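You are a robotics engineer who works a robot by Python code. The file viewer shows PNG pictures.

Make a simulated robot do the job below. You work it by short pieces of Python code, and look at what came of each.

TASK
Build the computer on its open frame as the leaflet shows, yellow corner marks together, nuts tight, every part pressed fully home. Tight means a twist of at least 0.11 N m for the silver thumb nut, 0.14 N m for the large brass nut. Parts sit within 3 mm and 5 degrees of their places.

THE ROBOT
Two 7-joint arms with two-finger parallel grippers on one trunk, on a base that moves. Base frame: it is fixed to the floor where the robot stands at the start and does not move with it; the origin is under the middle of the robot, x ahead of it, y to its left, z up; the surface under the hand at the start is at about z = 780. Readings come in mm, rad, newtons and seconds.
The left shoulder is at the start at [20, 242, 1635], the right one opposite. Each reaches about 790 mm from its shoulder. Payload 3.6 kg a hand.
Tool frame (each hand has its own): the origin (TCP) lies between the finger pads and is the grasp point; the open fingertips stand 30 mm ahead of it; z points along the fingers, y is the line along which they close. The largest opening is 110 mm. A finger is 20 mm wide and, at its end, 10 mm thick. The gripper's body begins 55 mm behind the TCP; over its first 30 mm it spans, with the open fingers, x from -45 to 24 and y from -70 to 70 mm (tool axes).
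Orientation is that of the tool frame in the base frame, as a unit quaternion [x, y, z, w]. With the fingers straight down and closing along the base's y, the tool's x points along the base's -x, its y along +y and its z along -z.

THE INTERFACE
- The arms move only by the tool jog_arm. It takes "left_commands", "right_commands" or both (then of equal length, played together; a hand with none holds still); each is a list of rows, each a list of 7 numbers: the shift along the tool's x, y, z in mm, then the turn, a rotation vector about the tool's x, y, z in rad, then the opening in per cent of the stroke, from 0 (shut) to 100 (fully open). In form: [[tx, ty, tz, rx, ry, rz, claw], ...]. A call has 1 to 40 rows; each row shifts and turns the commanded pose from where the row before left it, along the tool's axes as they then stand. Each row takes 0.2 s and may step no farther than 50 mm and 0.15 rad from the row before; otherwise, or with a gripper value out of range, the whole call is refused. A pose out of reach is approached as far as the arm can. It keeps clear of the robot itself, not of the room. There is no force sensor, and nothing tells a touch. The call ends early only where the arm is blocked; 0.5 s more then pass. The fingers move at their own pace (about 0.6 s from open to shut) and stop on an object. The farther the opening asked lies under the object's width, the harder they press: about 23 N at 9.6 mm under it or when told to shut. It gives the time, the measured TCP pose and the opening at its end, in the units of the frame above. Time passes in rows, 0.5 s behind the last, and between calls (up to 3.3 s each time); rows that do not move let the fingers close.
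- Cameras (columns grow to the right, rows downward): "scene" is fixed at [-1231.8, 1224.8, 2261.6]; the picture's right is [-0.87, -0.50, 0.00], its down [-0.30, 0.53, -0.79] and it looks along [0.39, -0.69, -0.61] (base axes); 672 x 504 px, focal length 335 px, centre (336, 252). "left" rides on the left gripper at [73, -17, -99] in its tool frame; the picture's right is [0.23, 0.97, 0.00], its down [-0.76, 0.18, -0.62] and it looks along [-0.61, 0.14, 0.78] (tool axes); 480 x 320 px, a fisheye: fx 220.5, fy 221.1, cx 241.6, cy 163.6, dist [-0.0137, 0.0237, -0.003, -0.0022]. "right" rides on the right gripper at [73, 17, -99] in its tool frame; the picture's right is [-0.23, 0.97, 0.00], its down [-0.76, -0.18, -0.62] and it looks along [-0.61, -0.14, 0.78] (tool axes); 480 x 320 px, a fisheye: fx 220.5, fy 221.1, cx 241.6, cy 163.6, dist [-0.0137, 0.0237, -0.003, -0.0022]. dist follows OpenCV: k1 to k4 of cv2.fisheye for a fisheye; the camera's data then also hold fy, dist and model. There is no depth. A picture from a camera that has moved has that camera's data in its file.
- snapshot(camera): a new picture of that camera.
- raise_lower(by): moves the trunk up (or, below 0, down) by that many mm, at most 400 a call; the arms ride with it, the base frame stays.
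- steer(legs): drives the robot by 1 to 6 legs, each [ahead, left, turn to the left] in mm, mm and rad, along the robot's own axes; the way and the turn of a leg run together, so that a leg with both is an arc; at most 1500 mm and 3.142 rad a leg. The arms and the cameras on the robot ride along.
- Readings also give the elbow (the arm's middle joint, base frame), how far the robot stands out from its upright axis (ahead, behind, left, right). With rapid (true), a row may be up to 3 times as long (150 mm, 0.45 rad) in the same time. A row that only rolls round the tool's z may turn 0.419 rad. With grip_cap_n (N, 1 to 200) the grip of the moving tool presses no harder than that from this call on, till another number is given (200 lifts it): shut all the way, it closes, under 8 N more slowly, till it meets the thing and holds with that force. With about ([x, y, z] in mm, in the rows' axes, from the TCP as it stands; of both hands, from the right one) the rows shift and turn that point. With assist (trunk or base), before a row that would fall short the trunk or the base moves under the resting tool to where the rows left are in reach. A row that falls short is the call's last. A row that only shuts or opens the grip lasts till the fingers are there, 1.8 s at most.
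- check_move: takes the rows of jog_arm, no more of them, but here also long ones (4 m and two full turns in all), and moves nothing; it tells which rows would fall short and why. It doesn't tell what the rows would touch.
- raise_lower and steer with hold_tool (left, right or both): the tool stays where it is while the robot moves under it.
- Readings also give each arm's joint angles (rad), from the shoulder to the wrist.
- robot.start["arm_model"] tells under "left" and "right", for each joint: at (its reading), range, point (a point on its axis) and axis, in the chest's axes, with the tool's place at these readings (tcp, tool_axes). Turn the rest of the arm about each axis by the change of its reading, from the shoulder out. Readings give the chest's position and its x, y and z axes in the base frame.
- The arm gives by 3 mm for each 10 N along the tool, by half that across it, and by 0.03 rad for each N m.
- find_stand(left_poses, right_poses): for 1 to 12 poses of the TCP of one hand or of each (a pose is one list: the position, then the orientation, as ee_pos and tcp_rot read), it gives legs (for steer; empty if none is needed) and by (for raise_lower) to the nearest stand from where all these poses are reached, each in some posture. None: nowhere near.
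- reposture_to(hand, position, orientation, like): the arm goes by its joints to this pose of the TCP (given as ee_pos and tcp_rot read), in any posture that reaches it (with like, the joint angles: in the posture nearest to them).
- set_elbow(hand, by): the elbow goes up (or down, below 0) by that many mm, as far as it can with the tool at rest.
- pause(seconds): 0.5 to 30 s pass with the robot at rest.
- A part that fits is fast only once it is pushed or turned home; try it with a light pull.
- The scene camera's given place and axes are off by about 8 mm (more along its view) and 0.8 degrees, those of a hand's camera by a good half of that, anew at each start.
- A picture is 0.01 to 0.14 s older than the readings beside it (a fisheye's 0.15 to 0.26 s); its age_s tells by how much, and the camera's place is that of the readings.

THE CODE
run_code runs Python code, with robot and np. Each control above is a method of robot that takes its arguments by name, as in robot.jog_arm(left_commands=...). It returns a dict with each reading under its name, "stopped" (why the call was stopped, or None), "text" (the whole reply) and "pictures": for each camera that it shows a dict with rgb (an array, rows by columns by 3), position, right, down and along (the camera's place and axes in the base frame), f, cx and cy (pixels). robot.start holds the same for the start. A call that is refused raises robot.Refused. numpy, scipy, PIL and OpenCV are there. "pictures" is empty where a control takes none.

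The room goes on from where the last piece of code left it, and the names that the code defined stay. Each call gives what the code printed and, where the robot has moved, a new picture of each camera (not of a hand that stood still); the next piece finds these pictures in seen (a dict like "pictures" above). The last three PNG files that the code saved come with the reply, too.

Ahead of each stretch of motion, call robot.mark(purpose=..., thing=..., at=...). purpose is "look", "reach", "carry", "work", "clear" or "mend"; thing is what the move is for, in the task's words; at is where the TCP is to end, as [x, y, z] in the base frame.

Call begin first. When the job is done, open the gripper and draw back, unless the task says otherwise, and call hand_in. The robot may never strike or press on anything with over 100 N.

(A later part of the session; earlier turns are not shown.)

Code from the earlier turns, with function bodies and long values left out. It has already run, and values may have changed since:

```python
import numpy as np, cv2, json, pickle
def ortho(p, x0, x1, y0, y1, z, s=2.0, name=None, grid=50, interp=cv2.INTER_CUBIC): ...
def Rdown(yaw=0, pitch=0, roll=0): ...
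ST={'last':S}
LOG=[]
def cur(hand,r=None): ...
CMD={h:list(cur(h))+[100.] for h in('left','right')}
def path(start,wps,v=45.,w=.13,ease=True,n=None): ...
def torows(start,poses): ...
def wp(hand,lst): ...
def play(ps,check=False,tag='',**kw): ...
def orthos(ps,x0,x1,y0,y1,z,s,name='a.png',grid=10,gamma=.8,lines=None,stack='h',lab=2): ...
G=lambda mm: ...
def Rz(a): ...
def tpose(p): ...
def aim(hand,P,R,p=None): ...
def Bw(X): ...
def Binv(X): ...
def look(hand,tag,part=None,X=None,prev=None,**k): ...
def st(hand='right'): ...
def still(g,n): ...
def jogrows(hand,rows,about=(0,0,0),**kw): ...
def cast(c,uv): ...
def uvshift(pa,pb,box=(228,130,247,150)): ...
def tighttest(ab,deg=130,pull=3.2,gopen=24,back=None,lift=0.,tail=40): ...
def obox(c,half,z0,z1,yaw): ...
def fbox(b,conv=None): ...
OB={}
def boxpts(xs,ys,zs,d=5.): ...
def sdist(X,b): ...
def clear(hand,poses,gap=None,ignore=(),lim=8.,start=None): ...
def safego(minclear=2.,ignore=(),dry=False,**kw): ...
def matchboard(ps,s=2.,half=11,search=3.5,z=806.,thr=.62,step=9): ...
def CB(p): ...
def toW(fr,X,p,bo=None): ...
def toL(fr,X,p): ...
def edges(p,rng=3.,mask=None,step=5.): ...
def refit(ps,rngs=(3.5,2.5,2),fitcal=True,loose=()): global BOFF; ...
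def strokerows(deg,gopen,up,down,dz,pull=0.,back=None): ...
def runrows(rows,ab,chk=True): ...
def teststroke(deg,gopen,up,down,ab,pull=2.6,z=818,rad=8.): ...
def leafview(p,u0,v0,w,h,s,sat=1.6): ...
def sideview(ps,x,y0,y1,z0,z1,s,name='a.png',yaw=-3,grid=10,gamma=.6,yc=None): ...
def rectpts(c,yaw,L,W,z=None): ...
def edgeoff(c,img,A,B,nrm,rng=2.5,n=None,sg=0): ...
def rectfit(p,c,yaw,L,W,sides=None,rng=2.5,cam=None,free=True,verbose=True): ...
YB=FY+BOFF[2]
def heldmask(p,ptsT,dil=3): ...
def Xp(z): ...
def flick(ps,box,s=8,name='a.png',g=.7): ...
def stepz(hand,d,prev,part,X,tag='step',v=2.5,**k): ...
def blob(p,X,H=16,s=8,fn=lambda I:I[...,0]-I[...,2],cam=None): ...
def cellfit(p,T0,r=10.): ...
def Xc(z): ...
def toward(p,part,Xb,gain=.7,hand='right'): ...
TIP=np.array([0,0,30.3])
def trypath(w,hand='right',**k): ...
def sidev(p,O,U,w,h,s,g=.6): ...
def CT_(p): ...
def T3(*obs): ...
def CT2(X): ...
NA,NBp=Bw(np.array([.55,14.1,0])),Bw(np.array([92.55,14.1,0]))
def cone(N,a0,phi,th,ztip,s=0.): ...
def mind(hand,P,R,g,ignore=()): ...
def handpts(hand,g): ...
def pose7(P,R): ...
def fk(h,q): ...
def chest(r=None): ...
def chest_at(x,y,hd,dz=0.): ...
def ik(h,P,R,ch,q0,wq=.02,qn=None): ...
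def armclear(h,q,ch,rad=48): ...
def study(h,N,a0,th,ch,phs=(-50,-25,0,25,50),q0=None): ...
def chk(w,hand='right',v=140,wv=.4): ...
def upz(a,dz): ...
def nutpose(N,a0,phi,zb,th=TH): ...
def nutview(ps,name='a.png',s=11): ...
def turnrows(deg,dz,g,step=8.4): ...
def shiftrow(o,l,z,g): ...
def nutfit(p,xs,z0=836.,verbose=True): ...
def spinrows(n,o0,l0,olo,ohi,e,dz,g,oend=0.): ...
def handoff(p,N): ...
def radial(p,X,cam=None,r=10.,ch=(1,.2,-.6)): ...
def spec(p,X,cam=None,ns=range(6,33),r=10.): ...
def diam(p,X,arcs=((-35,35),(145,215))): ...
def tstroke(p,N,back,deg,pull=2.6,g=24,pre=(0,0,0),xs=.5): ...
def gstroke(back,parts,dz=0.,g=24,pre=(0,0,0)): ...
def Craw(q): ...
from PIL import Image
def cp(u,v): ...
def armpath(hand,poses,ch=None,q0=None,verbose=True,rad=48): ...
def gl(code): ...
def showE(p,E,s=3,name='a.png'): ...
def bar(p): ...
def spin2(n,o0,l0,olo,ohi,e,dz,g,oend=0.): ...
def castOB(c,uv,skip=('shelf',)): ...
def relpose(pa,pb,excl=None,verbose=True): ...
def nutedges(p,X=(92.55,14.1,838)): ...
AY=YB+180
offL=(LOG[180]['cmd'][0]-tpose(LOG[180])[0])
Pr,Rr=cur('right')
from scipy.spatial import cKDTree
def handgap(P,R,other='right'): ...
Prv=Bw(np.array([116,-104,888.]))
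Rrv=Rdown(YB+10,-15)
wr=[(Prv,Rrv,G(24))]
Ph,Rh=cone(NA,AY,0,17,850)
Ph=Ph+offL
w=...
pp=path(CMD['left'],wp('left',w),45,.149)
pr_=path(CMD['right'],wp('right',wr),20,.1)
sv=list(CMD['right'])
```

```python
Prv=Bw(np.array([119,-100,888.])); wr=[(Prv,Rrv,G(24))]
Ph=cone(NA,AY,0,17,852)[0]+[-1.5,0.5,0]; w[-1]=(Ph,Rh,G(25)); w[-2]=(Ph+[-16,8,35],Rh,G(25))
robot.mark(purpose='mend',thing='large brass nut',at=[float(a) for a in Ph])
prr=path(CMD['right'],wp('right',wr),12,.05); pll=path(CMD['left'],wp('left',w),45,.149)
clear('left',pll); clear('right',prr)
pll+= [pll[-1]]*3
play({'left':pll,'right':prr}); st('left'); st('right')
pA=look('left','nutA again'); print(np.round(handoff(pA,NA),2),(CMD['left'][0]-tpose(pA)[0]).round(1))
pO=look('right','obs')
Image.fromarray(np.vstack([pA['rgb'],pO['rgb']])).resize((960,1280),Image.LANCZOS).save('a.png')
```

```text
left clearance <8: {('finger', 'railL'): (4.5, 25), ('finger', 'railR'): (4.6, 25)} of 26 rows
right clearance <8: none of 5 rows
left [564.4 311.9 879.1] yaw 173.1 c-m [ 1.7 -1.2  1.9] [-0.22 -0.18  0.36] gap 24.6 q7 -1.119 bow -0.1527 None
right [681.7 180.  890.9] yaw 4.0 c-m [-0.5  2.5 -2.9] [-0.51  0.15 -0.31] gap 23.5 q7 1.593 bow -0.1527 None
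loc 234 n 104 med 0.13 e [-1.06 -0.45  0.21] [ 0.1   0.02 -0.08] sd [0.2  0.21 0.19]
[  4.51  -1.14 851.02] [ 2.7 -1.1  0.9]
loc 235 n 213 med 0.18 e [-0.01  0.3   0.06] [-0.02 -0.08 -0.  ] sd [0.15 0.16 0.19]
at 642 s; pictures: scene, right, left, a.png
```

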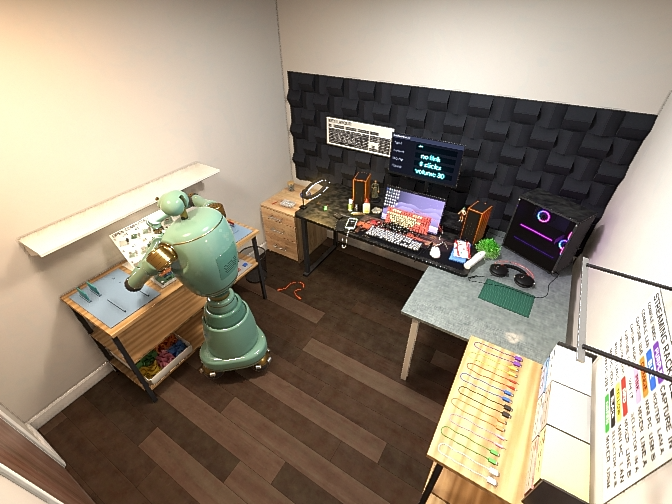

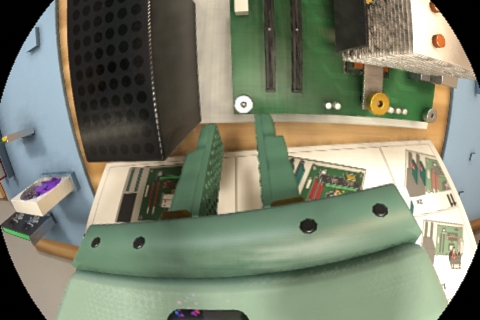

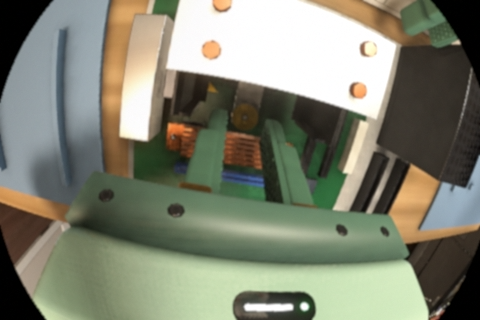

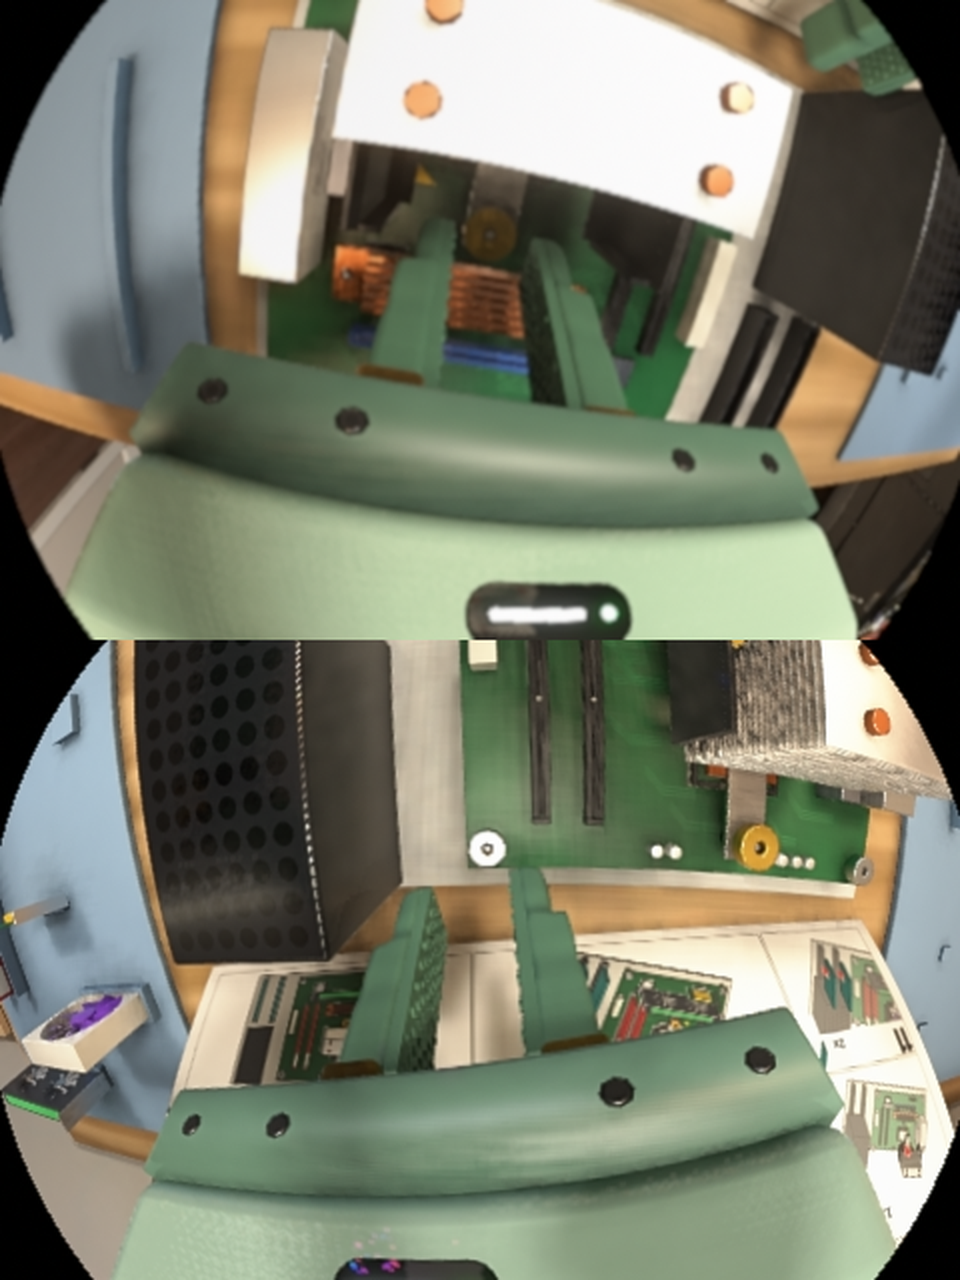

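```python
nutfit(pA,.55,835)
def topedge(p,side='near',z=925.5):
    c=CB(p); img=p['rgb'].astype(float)**.8
    x0,sg=((28.5,-1) if side=='near' else (60.5,1)); ys=((-5,40) if side=='near' else (-20,5))
    o=edgeoff(c,img,np.array([x0,ys[0],z]),np.array([x0,ys[1],z]),np.array([sg,0,0.]),4.); v=np.array([x0+sg*a[1] for a in o]); print(p['id'],side,'top edge x %.2f sd %.2f'%(np.median(v),v.std()),c['position'].round()); return np.median(v)
topedge(pA); topedge(pO,'far'); topedge(LOG[233],'far')
def pipe(p,X=(50.5,-13,929.)):
    q_=dict(CB(p)); I=ortho(q_,X[0]-9,X[0]+9,X[1]-9,X[1]+9,X[2],10,None,0).astype(float); m=np.clip((I[...,0]-I[...,2])/(I.sum(2)+30)-.12,0,.1); yy,xx=np.mgrid[:m.shape[0],:m.shape[1]]
    return np.round([X[0]+9-((m*yy).sum()/m.sum()+.5)/10,X[1]+9-((m*xx).sum()/m.sum()+.5)/10],2)
print(pipe(pO,(52,-13,927.5)),pipe(LOG[190],(54,-13,927.5)))
def runh(hand,rows,ab=TIP):
    t=robot.check_move(**{hand+'_commands':rows[:40]},about=[float(a) for a in ab])['text']
    if 'every row' not in t: print(t); raise RuntimeError('reach')
    return jogrows(hand,rows,ab)
o0,l0,zt=handoff(pA,NA)
P1,R1=aim('left',*cone(NA,AY,-10,17,840),pA); P2,R2=aim('left',*cone(NA,AY,-26,17,830.5),pA)
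safego(left=[(P1,R1,G(26)),(P2,R2,G(26))],v=9,w=.11,minclear=.5,ignore=('nutA','stud_a','cbar','railL','railR','ssd1'),hold=3); st('left')
pA=look('left','nutA low',prev=pA); print(np.round(handoff(pA,NA),2),(CMD['left'][0]-tpose(pA)[0]).round(1)); nutfit(pA,.55,835)
Image.fromarray(pA['rgb']).resize((1440,960),Image.LANCZOS).save('a.png')
```

```text
nutfit 234 [ 0.66 13.71] r 9.859 -> top z 832.7 n 72 cam [ 26.  33. 998.]
234 near top edge x 26.40 sd 0.05 [ 26.  33. 998.]
235 far top edge x 58.90 sd 1.26 [  71.  -92. 1004.]
233 far top edge x 58.30 sd 0.68 [ 60. -68. 986.]
code250:10: RuntimeWarning: invalid value encountered in scalar divide
  return np.round([X[0]+9-((m*yy).sum()/m.sum()+.5)/10,X[1]+9-((m*xx).sum()/m.sum()+.5)/10],2)
[ 50.35 -12.48] [nan nan]
left clearance <8: {('finger', 'fins'): (6.6, 6), ('body', 'fins'): (6.3, 6)} of 7 rows
every row is in reach
left [570.5 313.3 859.3] yaw 147.9 c-m [ 1.1 -0.4  1.1] [-0.12 -0.24  0.19] gap 25.5 q7 -1.808 bow -0.1521 None
loc 236 n 90 med 0.26 e [-1.38  0.82  0.56] [ 0.13  0.04 -0.08] sd [0.46 0.31 0.53]
[ -0.78  -0.56 830.77] [ 1.8 -1.1  0.7]
nutfit 236 [ 0.27 14.52] r 9.526 -> top z 827.9 n 72 cam [ 36.  18. 977.]
at 644 s; pictures: scene, left, a.png
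```

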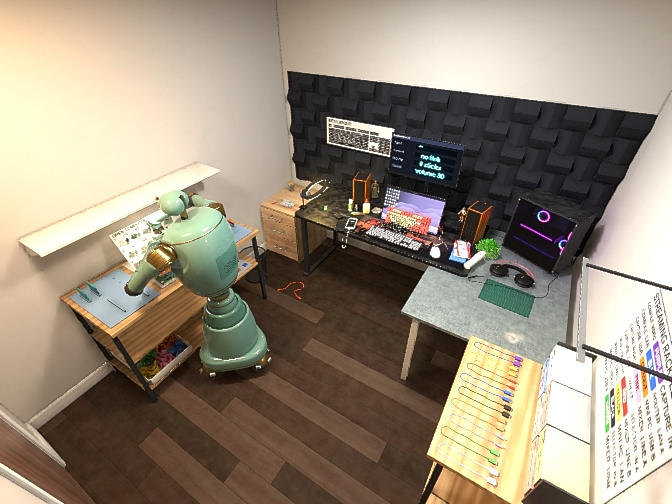

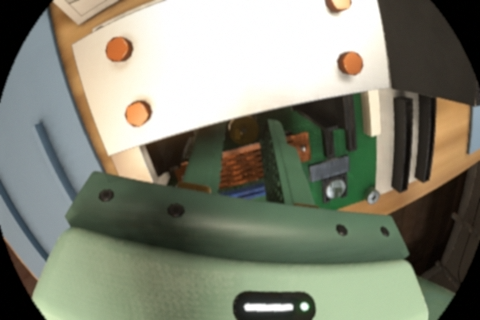

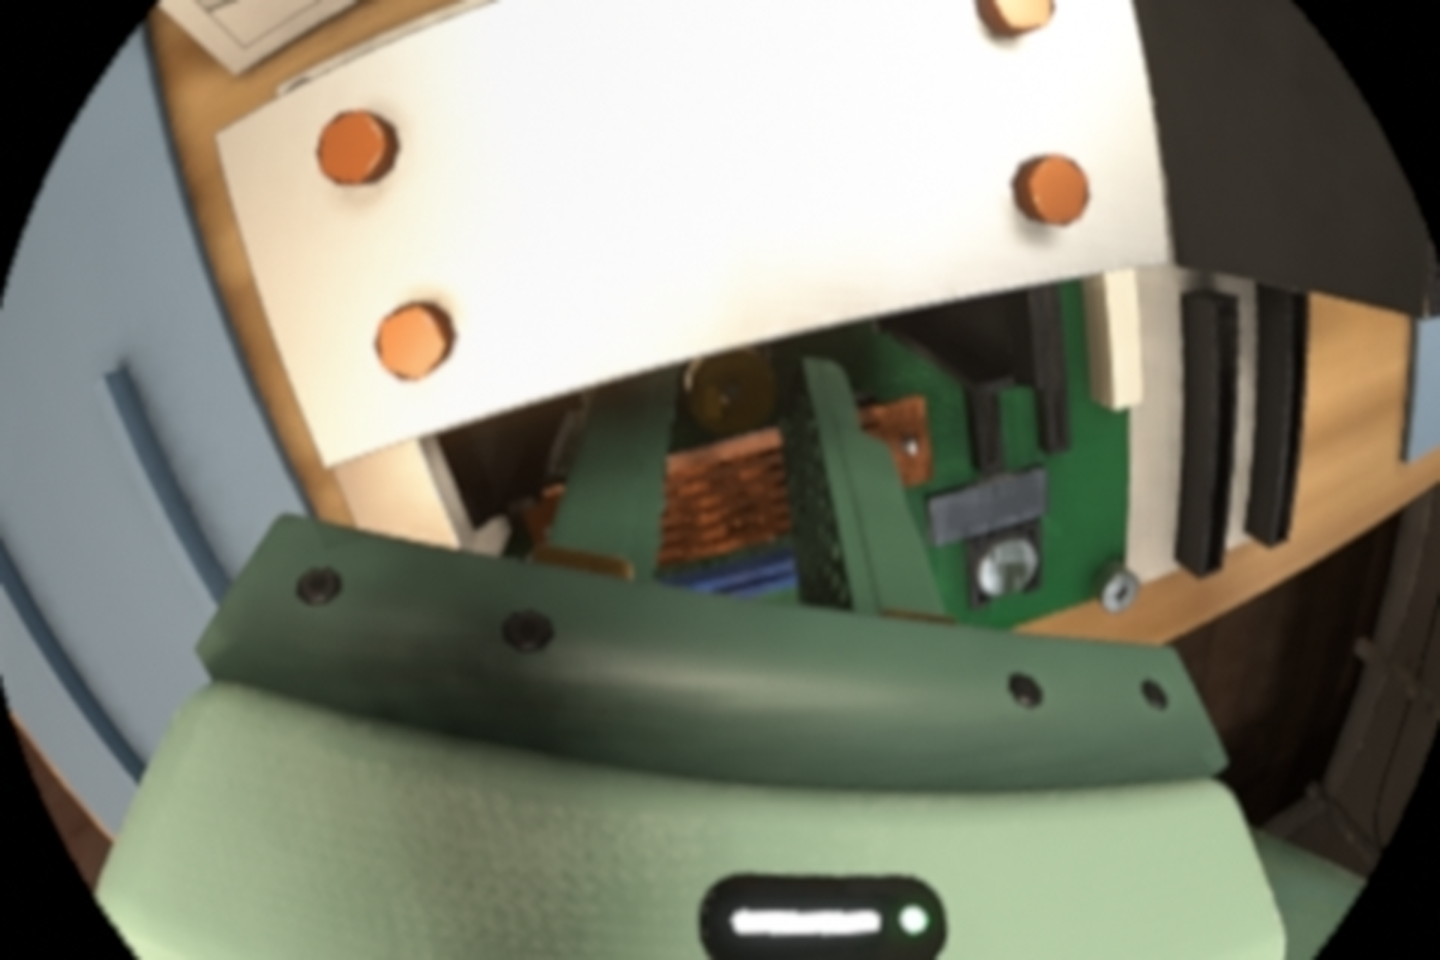

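```python
def gap(h): return ST['last'][h+'_finger_gap']
runh('left',[shiftrow(.7,.4,-1.6,G(26))]+still(G(26),1)+still(0,2)); out=[gap('left')]
for d in(26,26): runh('left',turnrows(d,0,0)); out.append(gap('left'))
print(out); st('left')
pO2=look('right','obs',prev=pO); print(pipe(pO2,(52,-13,927.5)))
pA=look('left','nutA ease',prev=pA); print(np.round(handoff(pA,NA),2),(CMD['left'][0]-tpose(pA)[0]).round(1)); topedge(pA)
```

```text
[18.8, 18.0, 18.0]
left [569.4 306.  857.2] yaw -160.3 c-m [ 0.6 -0.8  1.7] [-0.31 -0.29  0.33] gap 18.0 q7 -0.593 bow -0.1523 None
loc 237 n 213 med 0.17 e [ 0.32 -0.1  -0.15] [-0.03 -0.09 -0.01] sd [0.14 0.16 0.19]
[ 50.12 -12.28]
loc 238 n 37 med 0.3 e [1.41 1.61 1.17] [ 0.04 -0.04 -0.2 ] sd [0.35 0.29 0.33]
[ -3.2   -0.84 830.12] [-0.8 -2.9 -0.2]
238 near top edge x 29.15 sd 0.57 [ 22.  46. 977.]
at 647 s; pictures: scene, left
```

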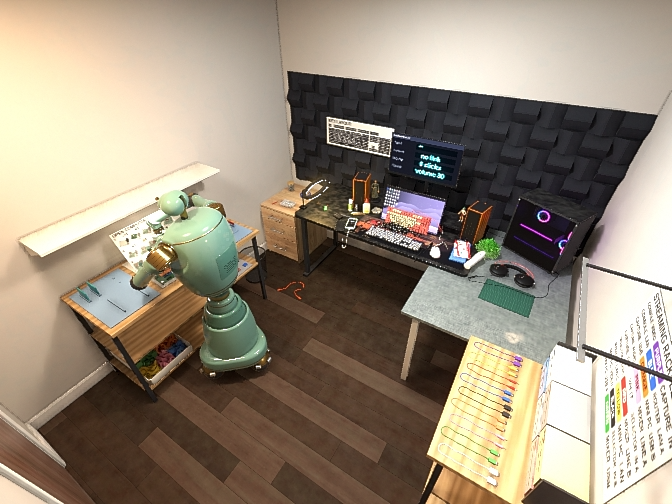

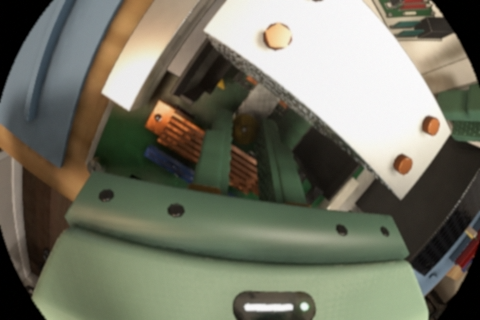

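```python
runh('left',still(G(24),2)+turnrows(-26,.6,G(24))+still(G(24),2)); st('left')
pA=look('left','nutA sq',prev=LOG[234]); print(np.round(handoff(pA,NA),2),(CMD['left'][0]-tpose(pA)[0]).round(1)); topedge(pA); nutfit(pA,.55,834)
o0,l0,zt=handoff(pA,NA)
if abs(o0)<2.5 and abs(l0)<2:
    runh('left',spin2(3,o0,l0,-6,5.5,-5.6,0,G(24))+still(G(24),2)); st('left')
    pA=look('left','nutA unspin',prev=pA); print(np.round(handoff(pA,NA),2)); topedge(pA)
    pO2=look('right','obs',prev=pO); print(pipe(pO2,(52,-13,927.5)))
```

```text
left [568.6 309.9 857.8] yaw 173.9 c-m [ 0.9 -0.7  1.6] [-0.39 -0.02  0.12] gap 24.1 q7 -1.204 bow -0.1521 None
loc 239 n 28 med 0.07 e [-1.   -0.27 -1.32] [ 0.11 -0.03 -0.04] sd [0.24 0.36 0.32]
[ -0.28   0.17 828.51] [ 1.8 -0.8  2. ]
239 near top edge x 26.40 sd 0.10 [ 30.  32. 975.]
nutfit 239 [ 0.51 13.7 ] r 9.625 -> top z 828.5 n 72 cam [ 30.  32. 975.]
left [567.6 309.1 857.1] yaw 173.8 c-m [1.7 0.3 2.3] [-0.19 -0.15  0.27] gap 24.1 q7 -1.211 bow -0.1523 None
loc 240 n 28 med 0.11 e [-0.92 -0.04 -0.16] [ 0.06  0.02 -0.02] sd [0.24 0.36 0.32]
[  0.22   0.   828.77]
240 near top edge x 26.60 sd 0.17 [ 30.  33. 975.]
loc 241 n 213 med 0.17 e [ 0.17  0.39 -0.1 ] [-0.03 -0.07  0.02] sd [0.14 0.16 0.19]
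[ 49.91 -12.09]
at 657 s; pictures: scene, left
```

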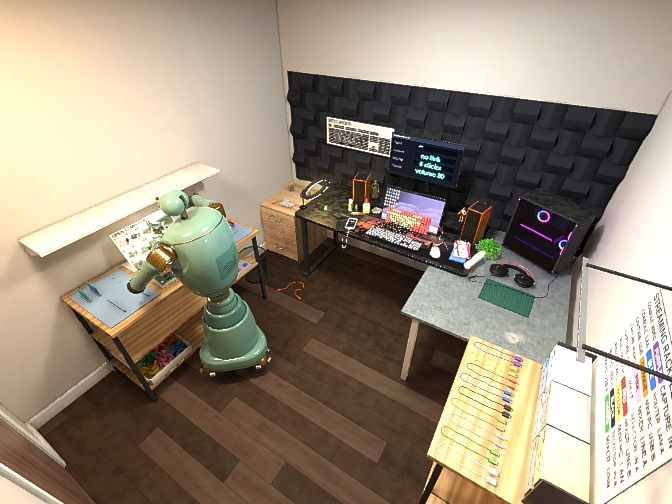

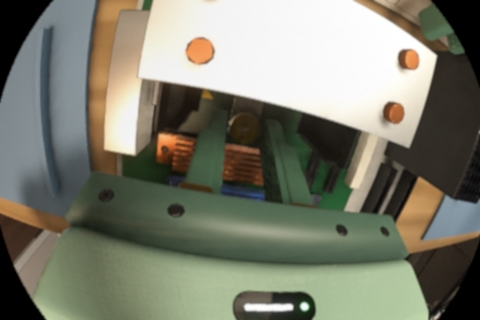

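```python
a,b=LOG[239],LOG[240]
I1=orthos([CB(a),CB(b),CB(LOG[234])],-16,34,-10,38,834,9,None,5,gamma=.45)
I2=orthos([CB(LOG[i]) for i in(235,237,241)],40,110,-30,30,835,6.2,None,10,gamma=.9)
Image.fromarray(I1).save('a.png'); Image.fromarray(I2).save('b.png')
nutfit(a,.55,834); nutfit(b,.55,834)
```

```text
nutfit 239 [ 0.51 13.7 ] r 9.625 -> top z 828.5 n 72 cam [ 30.  32. 975.]
nutfit 240 [ 0.45 13.61] r 9.653 -> top z 828.9 n 72 cam [ 30.  33. 975.]
at 657 s; pictures: a.png, b.png
```

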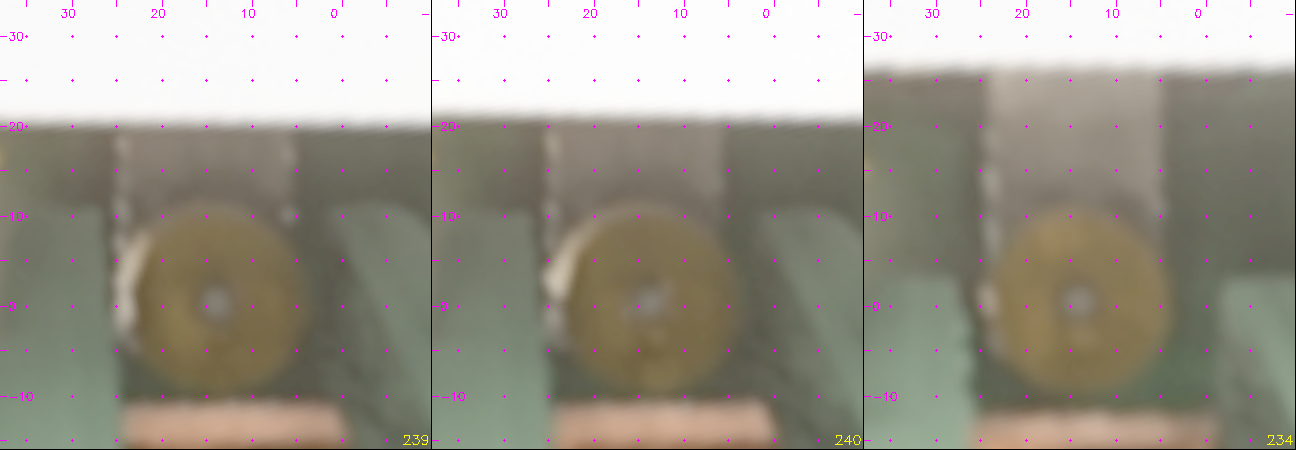

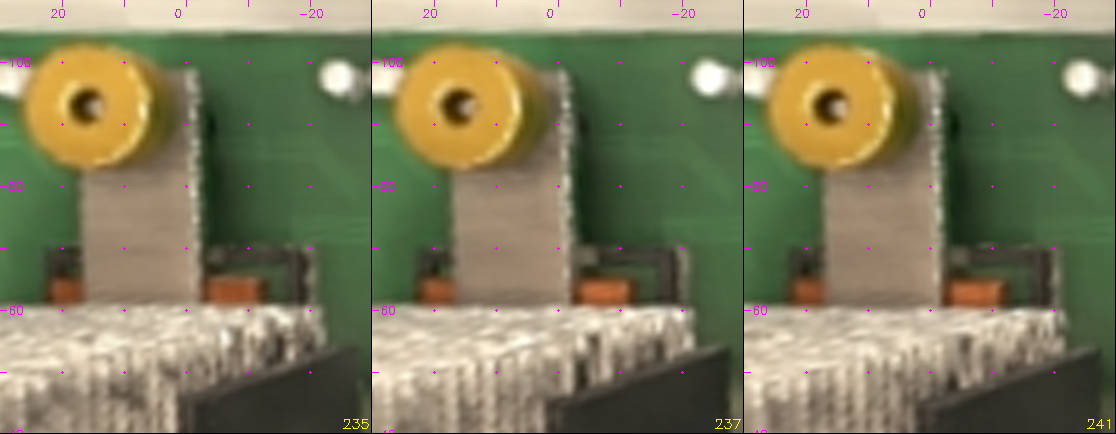

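```python
def lstroke(back,parts,dz=0.,g=25):
    runh('left',[shiftrow(0,0,0,G(g))]+still(G(g),1)+turnrows(back,dz,G(g))+still(0,3)); out=[gap('left')]
    for d in parts: runh('left',turnrows(d,0,0)); out.append(gap('left'))
    print('gaps',out); st('left')
lstroke(-26,[17,17,18],dz=.3)
pO2=look('right','obs',prev=pO); print(pipe(pO2,(52,-13,927.5))); topedge(pO2,'far')
I2=orthos([CB(q_) for q_ in(LOG[235],LOG[241],pO2)],30,70,-40,10,925.5,8,'a.png',5,gamma=1.)
```

```text
gaps [18.2, 17.5, 17.6, 17.6]
left [568.3 305.9 858.3] yaw -160.3 c-m [ 1.4 -0.4  1.5] [-0.31 -0.29  0.33] gap 17.6 q7 -0.585 bow -0.152 None
loc 242 n 213 med 0.18 e [ 0.03 -0.   -0.03] [-0.02 -0.09  0.  ] sd [0.15 0.16 0.19]
[ 49.71 -11.77]
242 far top edge x 57.75 sd 0.49 [  71.  -92. 1004.]
at 663 s; pictures: scene, left, a.png
```

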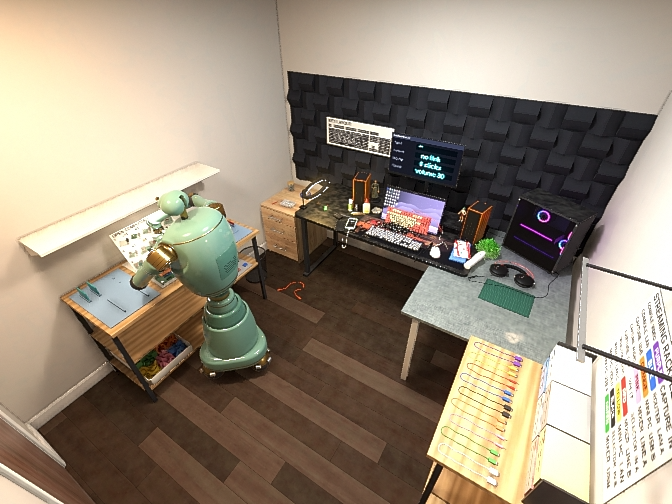

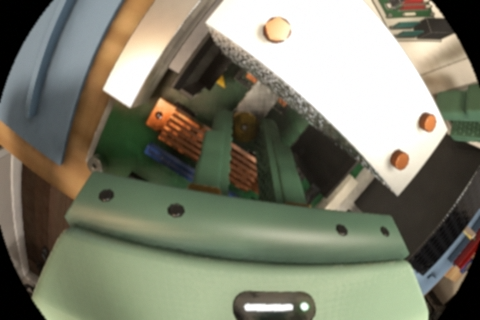

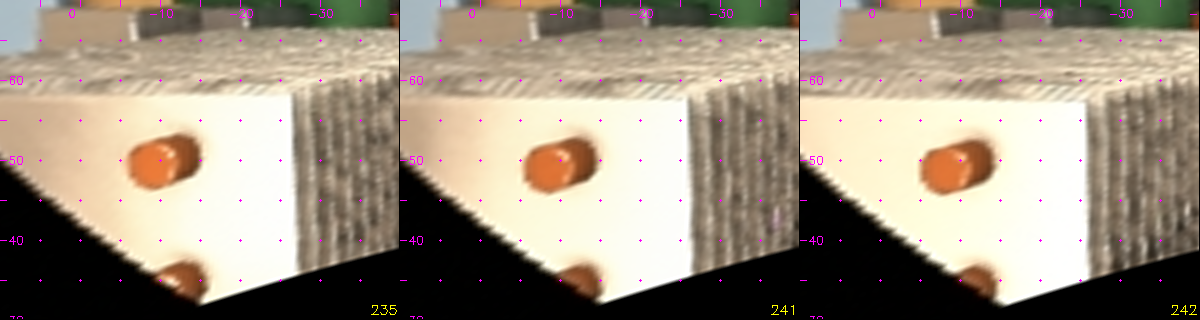

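```python
runh('left',still(G(24),2)+turnrows(-26,.4,G(24))+spin2(7,0,0,-6,5.5,-5.6,.8,G(24))+still(G(24),2)); st('left')
pA=look('left','nutA unspin2',prev=LOG[240]); print(np.round(handoff(pA,NA),2)); topedge(pA); nutfit(pA,.55,834)
pO2=look('right','obs',prev=pO); print(pipe(pO2,(52,-13,927.5)))
orthos([CB(LOG[239]),CB(LOG[240]),CB(pA)],-16,34,-10,38,834,9,'a.png',5,gamma=.45);
```

```text
left [567.6 310.2 858.5] yaw 173.9 c-m [ 1.7 -0.8  2.4] [-0.16  0.08  0.16] gap 23.8 q7 -1.211 bow -0.1528 None
loc 243 n 35 med 0.12 e [-1.03 -0.09  0.56] [ 0.03  0.03 -0.05] sd [0.23 0.34 0.28]
[ -0.06  -0.45 830.55]
243 near top edge x 28.60 sd 0.25 [ 30.  34. 977.]
nutfit 243 [ 0.52 13.31] r 9.699 -> top z 829.6 n 72 cam [ 30.  34. 977.]
loc 244 n 213 med 0.19 e [ 0.3  -0.38  0.47] [-0.02 -0.08  0.01] sd [0.15 0.16 0.19]
[ 51.88 -12.06]
at 681 s; pictures: scene, left, a.png
```

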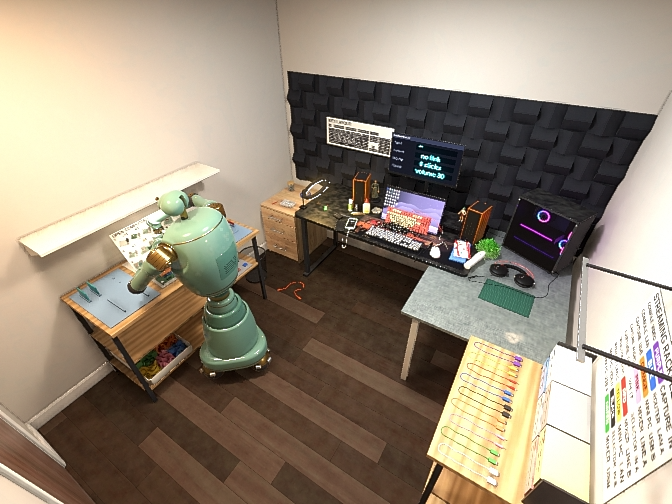

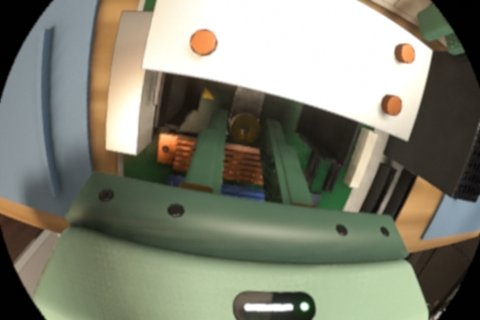

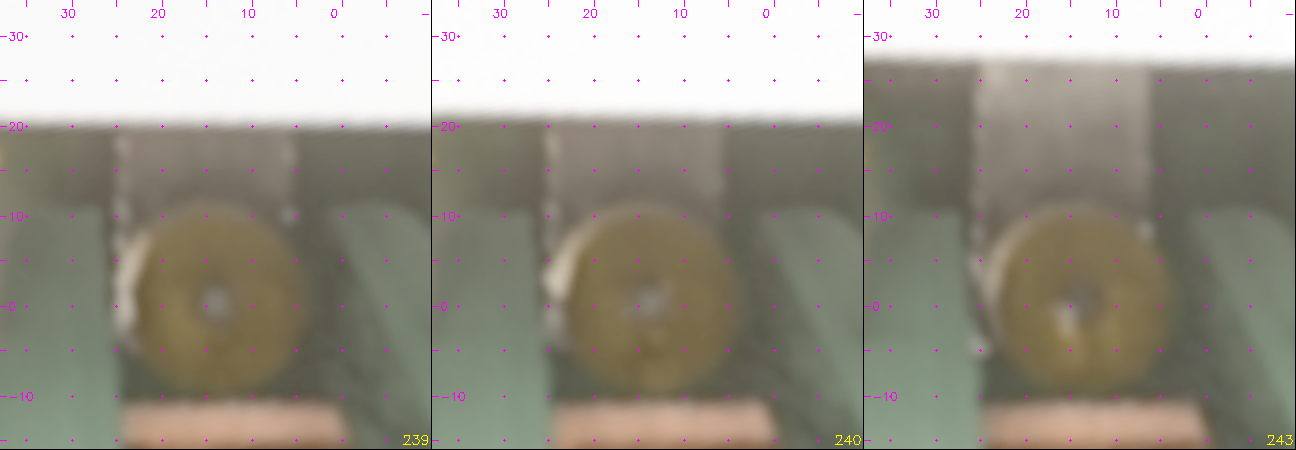

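```python
o0,l0,zt=handoff(pA,NA)
runh('left',spin2(7,o0,l0,-6,5.5,-5.6,.4,G(24))+still(G(24),2)); st('left')
pA=look('left','nutA unspin3',prev=pA); print(np.round(handoff(pA,NA),2)); topedge(pA); nutfit(pA,.55,834)
pO2=look('right','obs',prev=pO); print(pipe(pO2,(52,-13,927.5)))
for i in(194,195,196,200,201,202,206,207): topedge(LOG[i])
```

```text
left [568.7 310.1 859.6] yaw 173.8 c-m [ 0.4 -1.1  1.7] [-0.07 -0.04  0.29] gap 23.9 q7 -1.204 bow -0.1526 None
loc 245 n 37 med 0.09 e [-1.19 -1.32 -0.34] [-0.02  0.   -0.05] sd [0.31 0.35 0.29]
[ -0.5    1.03 831.28]
245 near top edge x 30.30 sd 0.22 [ 30.  32. 978.]
nutfit 245 [ 0.4  13.42] r 9.867 -> top z 832.1 n 72 cam [ 30.  32. 978.]
loc 246 n 213 med 0.16 e [ 0.3   0.09 -0.23] [-0.02 -0.07  0.02] sd [0.15 0.16 0.19]
[ 53.6  -12.25]
194 near top edge x 31.10 sd 2.74 [ 15.  -4. 998.]
195 near top edge x 30.90 sd 2.36 [ 14.  -1. 993.]
196 near top edge x 31.00 sd 1.95 [ 13.  -1. 984.]
200 near top edge x 31.00 sd 0.09 [  6.  -3. 978.]
201 near top edge x 30.70 sd 0.11 [  5.  -6. 977.]
202 near top edge x 30.80 sd 0.09 [  5.  -6. 977.]
206 near top edge x 30.70 sd 0.11 [  4.  -5. 976.]
207 near top edge x 28.70 sd 0.10 [  5.  -4. 976.]
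at 697 s; pictures: scene
```

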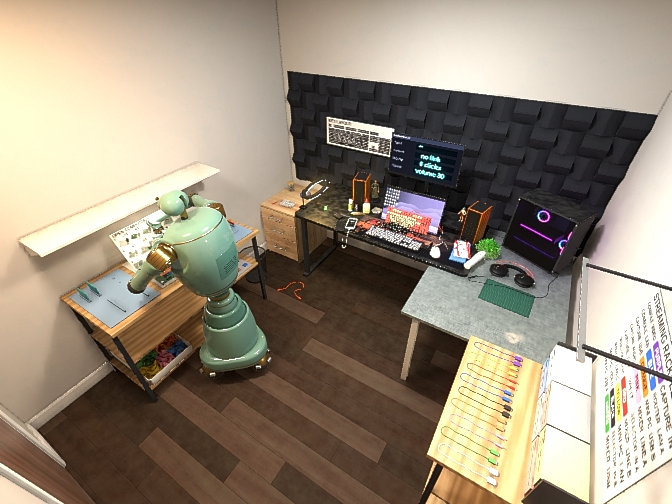

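```python
Pl,Rl,_=CMD['left']; ex_=Rz(YB)[:,0]; PlA=(Pl.copy(),Rl.copy())
wl=[(Pl+[0,0,14]-4*ex_,Rl,G(27)),(Pl+[0,0,40]-62*ex_,Rl,G(27))]
offB=np.array([-1.2,.7,-1.4]); Pb,Rb=cone(NBp,YB,0,17,829.7); Pb=Pb+offB
wr=[(Pb+[12,-35,28],Rb,G(28)),(Pb+[3,0,16],Rb,G(28)),(Pb,Rb,G(28))]
pll=path(CMD['left'],wp('left',wl),25,.1); prr=[tuple(CMD['right'])]*2+path(CMD['right'],wp('right',wr),20,.1)
clear('left',pll,ignore=('nutA','stud_a','cbar')); clear('right',prr,ignore=('stud_b','cbar')); armpath('right',prr,verbose=False)
def hh(a,b): return cKDTree(np.vstack(list(handpts('left',30).values()))@a[1].T+a[0]).query(np.vstack(list(handpts('right',30).values()))@b[1].T+b[0])[0].min().round()
print([hh(pll[min(i,len(pll)-1)],b) for i,b in enumerate(prr)],[hh(pll[-1],cone(NBp,YB,ph,17,829)) for ph in(-28,28)])
print(robot.check_move(left_commands=torows(CMD['left'],pll))['text'],robot.check_move(right_commands=torows(CMD['right'],prr))['text'])
```

```text
left clearance <8: {('finger', 'railL'): (3.8, 0), ('finger', 'railR'): (2.4, 0)} of 5 rows
right clearance <8: {('finger', 'nutB'): (4.3, 10)} of 11 rows
arm min (0, 25, 'shelf')
[np.float64(37.0), np.float64(49.0), np.float64(61.0), np.float64(61.0), np.float64(54.0), np.float64(46.0), np.float64(43.0), np.float64(45.0), np.float64(40.0), np.float64(36.0), np.float64(38.0)] [np.float64(41.0), np.float64(26.0)]
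every row is in reach every row is in reach
at 697 s; pictures: scene
```

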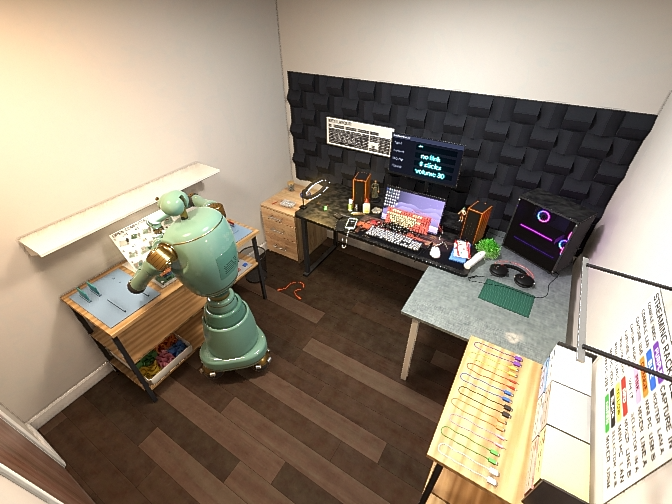

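```python
robot.mark(purpose='mend',thing='large brass nut',at=[float(a) for a in Pb])
prr=prr[:-2]+[prr[-3]]+prr[-2:]+[prr[-1]]*3
play({'left':pll,'right':prr}); st('left'); st('right')
p=look('right','nutB back'); print(np.round(handoff(p,NBp),2),diam(p,(92.55,14.1,838))); nutedges(p); bar(p); topedge(p,'far')
pO=look('left','obs'); topedge(pO)
Image.fromarray(np.vstack([p['rgb'],pO['rgb']])).resize((960,1280),Image.LANCZOS).save('a.png')
```

```text
left [507.1 317.9 900.5] yaw 173.8 c-m [ 0.4 -2.   0.8] [-0.07 -0.04  0.29] gap 26.7 q7 -0.778 bow -0.1527 None
right [674.7 297.4 859. ] yaw -6.2 c-m [ 0.7  1.2 -1.7] [-0.21  0.2  -0.15] gap 27.3 q7 1.74 bow -0.1527 None
loc 247 n 69 med 0.23 e [-0.58  1.21  0.96] [-0.1   0.02  0.02] sd [0.2  0.43 0.44]
[ -1.35   0.8  830.62] (array([18.11, 19.33, 20.42]), np.float64(973.7))
247 far 10.00 near 10.98 hole dx -0.04 dy 0.67 r 3.02 [ 58.4  33.1 973.7]
bar [ 4.4 24.1] mid 14.25
247 far top edge x 61.65 sd 1.54 [ 58.  33. 974.]
loc 248 n 311 med 0.27 e [-1.68 -0.35 -0.01] [ 0.    0.16 -0.05] sd [0.21 0.16 0.17]
248 near top edge x 32.50 sd 0.00 [ -33.   33. 1018.]
at 700 s; pictures: scene, right, left, a.png
```

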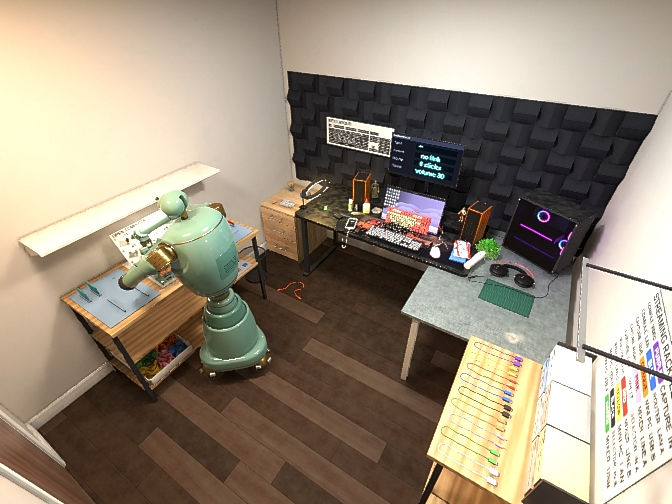

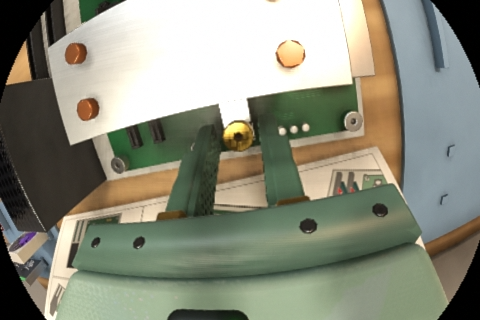

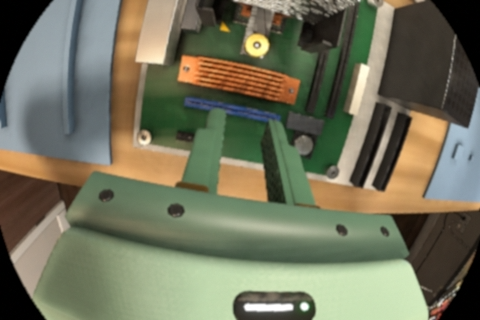

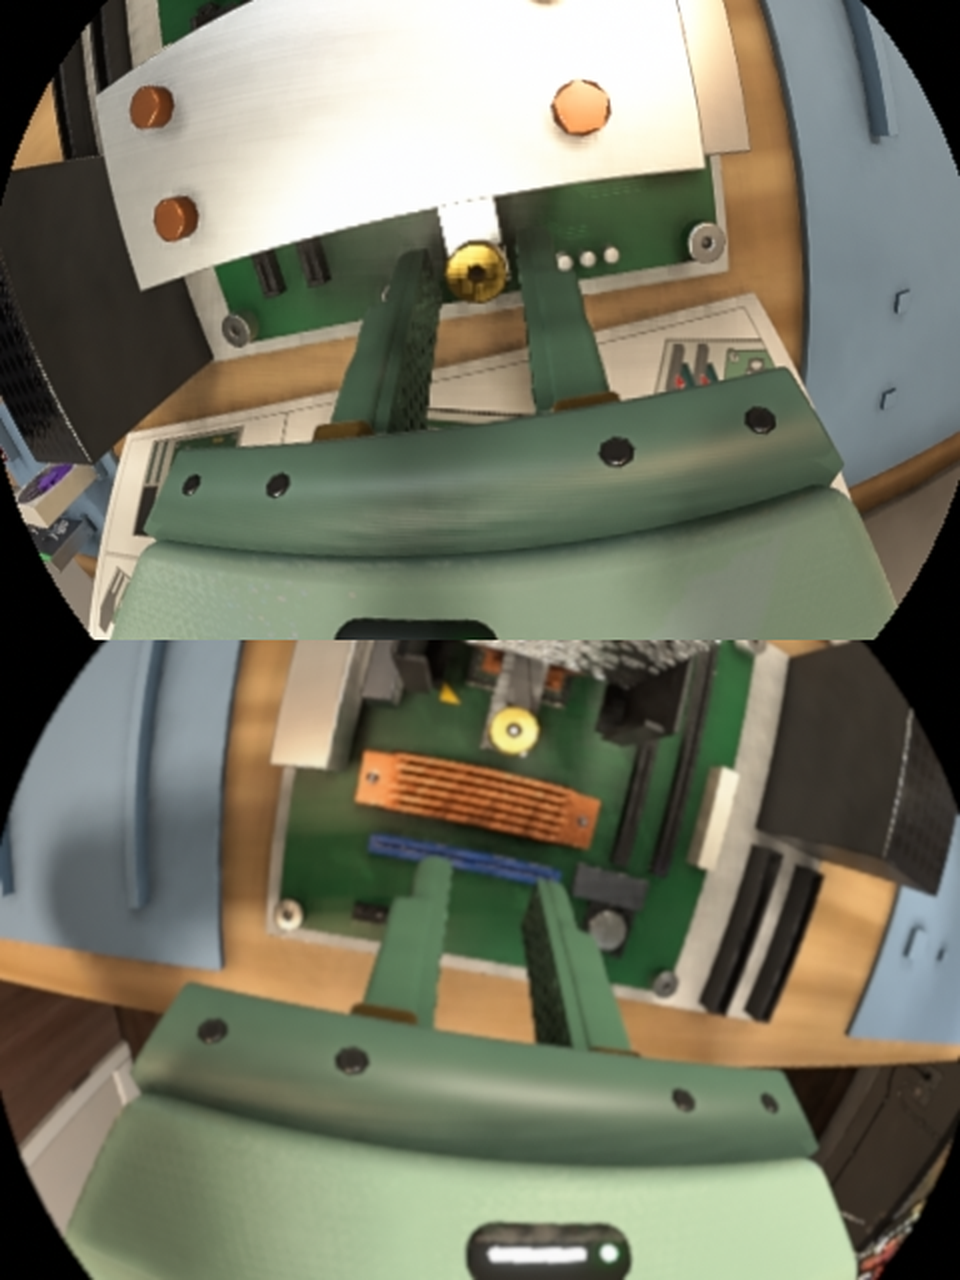

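```python
def topedge(p,side='near',z=925.5,x0=None):
    c=CB(p); img=p['rgb'].astype(float)**.8
    xx_,sg=((29.5,-1) if side=='near' else (62,1)); x0=x0 or xx_; ys=((-5,40) if side=='near' else (-20,3))
    o=edgeoff(c,img,np.array([x0,ys[0],z]),np.array([x0,ys[1],z]),np.array([sg,0,0.]),2.5,sg=-1); v=np.array([x0+sg*a[1] for a in o]); print(p['id'],side,'top edge x %.2f sd %.2f'%(np.median(v),v.std()),c['position'].round()); return np.median(v)
topedge(p,'far'); pB=[p]
o0,l0,zt=handoff(p,NBp)
runrows([shiftrow(0,0,-.5,G(24))]+spin2(12,o0,.1,-8.5,8,5.8,-1.3,G(24))+still(G(24),2),TIP); st()
p=look('right','nutB spin',prev=LOG[227]); pB.append(p); print(np.round(handoff(p,NBp),2),diam(p,(92.55,14.1,838))); nutedges(p); bar(p); topedge(p,'far'); nutview([LOG[229]]+pB,s=8)
```

```text
247 far top edge x 61.60 sd 0.12 [ 58.  33. 974.]
right [677.6 296.8 859.2] yaw -6.2 c-m [-0.9  1.5 -3.7] [-0.33  0.09 -0.14] gap 23.7 q7 1.724 bow -0.1526 None
loc 249 n 97 med 0.22 e [0.18 0.17 0.38] [-0.05 -0.03  0.04] sd [0.17 0.13 0.14]
[  2.15  -0.81 830.35] (array([18.02, 19.29, 19.86]), np.float64(973.5))
249 far 9.45 near 11.24 hole dx -0.54 dy 0.14 r 3.02 [ 61.9  31.1 973.5]
bar [ 3.6 23.4] mid 13.50
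249 far top edge x 61.60 sd 0.12 [ 62.  31. 974.]
at 726 s; pictures: scene, right, a.png
```

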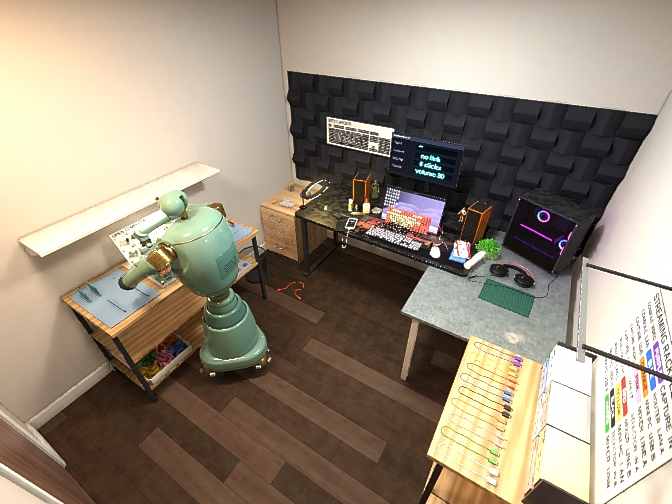

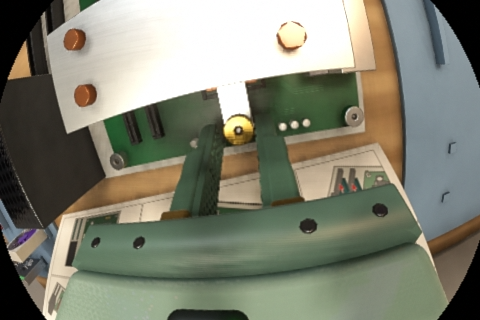

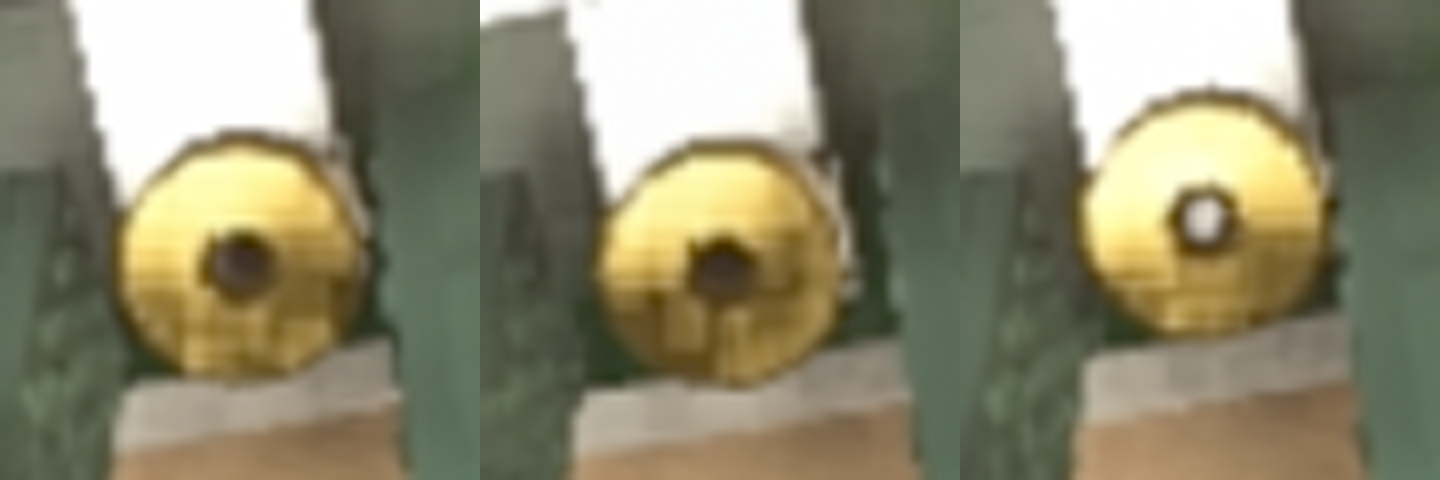

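```python
o0,l0,zt=handoff(p,NBp)
runrows(spin2(8,o0-1,l0+.4,-8.5,8,5.8,-.3,G(24))+still(G(24),2),TIP); st()
p=look('right','nutB spin',prev=p); pB.append(p); print(np.round(handoff(p,NBp),2),diam(p,(92.55,14.1,838))); nutedges(p); bar(p); topedge(p,'far'); nutview(pB,s=8)
```

```text
right [676.4 298.6 858.4] yaw -6.2 c-m [-0.8  0.3 -3.2] [-0.32  0.21 -0.14] gap 23.5 q7 1.735 bow -0.1528 None
loc 250 n 81 med 0.23 e [0.48 0.7  0.33] [ 0.04 -0.02  0.07] sd [0.18 0.18 0.22]
[  0.1    0.99 830.23] (array([18.13, 19.37, 20.02]), np.float64(973.4))
250 far 9.33 near 11.33 hole dx 0.18 dy 0.55 r 3.57 [ 59.9  32.9 973.4]
bar [ 3.9 23.8] mid 13.85
250 far top edge x 61.90 sd 0.11 [ 60.  33. 973.]
at 744 s; pictures: scene, a.png
```

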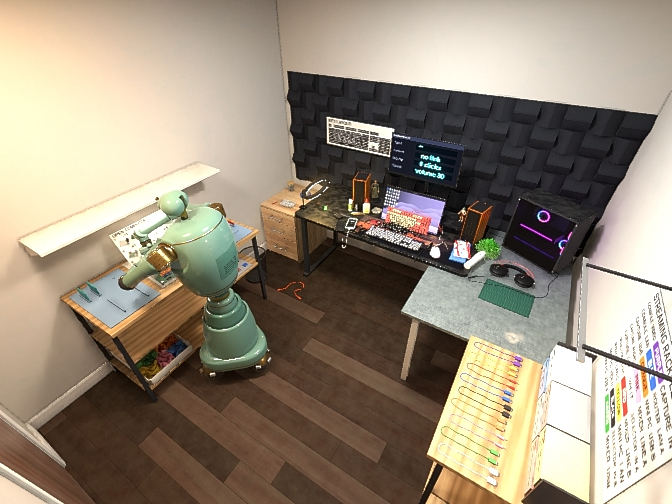

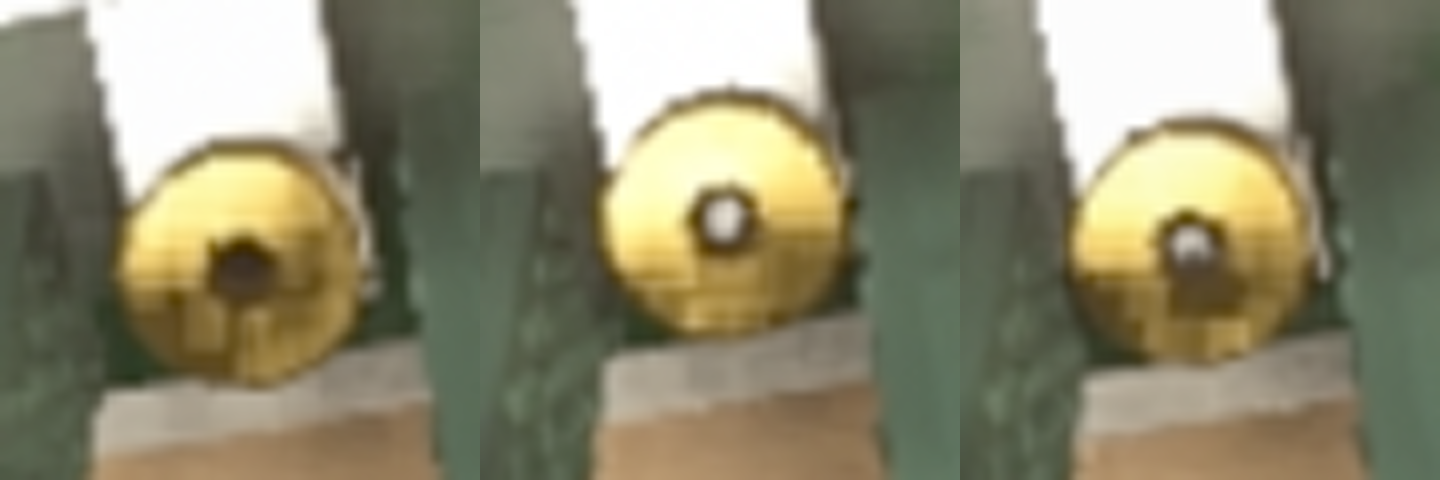

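```python
gstroke(25,[16.7]*3,dz=0,g=25,pre=(0,-.3,0))
gstroke(50,[16.7]*3,dz=0,g=25)
p=look('right','nutB tight',prev=LOG[232]); topedge(p,'far'); nutedges(p); print(mind('right',*tpose(p),18,('stud_b','nutB','cbar')))
```

```text
gaps [18.9, 18.0, 18.1, 19.2]
right [675.6 294.3 858.4] yaw -31.2 c-m [-1.3  0.7 -3.2] [-0.08  0.04 -0.35] gap 19.2 q7 2.093 bow -0.1528 None
gaps [18.7, 18.7, 18.2, 18.9]
right [676.1 294.  858.3] yaw -31.2 c-m [-1.8  1.  -3.1] [-0.22 -0.04 -0.44] gap 18.9 q7 2.084 bow -0.1529 None
loc 251 n 72 med 0.37 e [-1.81  0.01  0.09] [0.19 0.05 0.19] sd [0.25 0.16 0.17]
251 far top edge x 61.70 sd 1.09 [ 71.  43. 973.]
251 far 8.81 near 12.17 hole dx -0.77 dy 0.36 r 3.51 [ 70.6  43.2 972.6]
(12.2, 'finger', 'cbase')
at 756 s; pictures: scene, right
```

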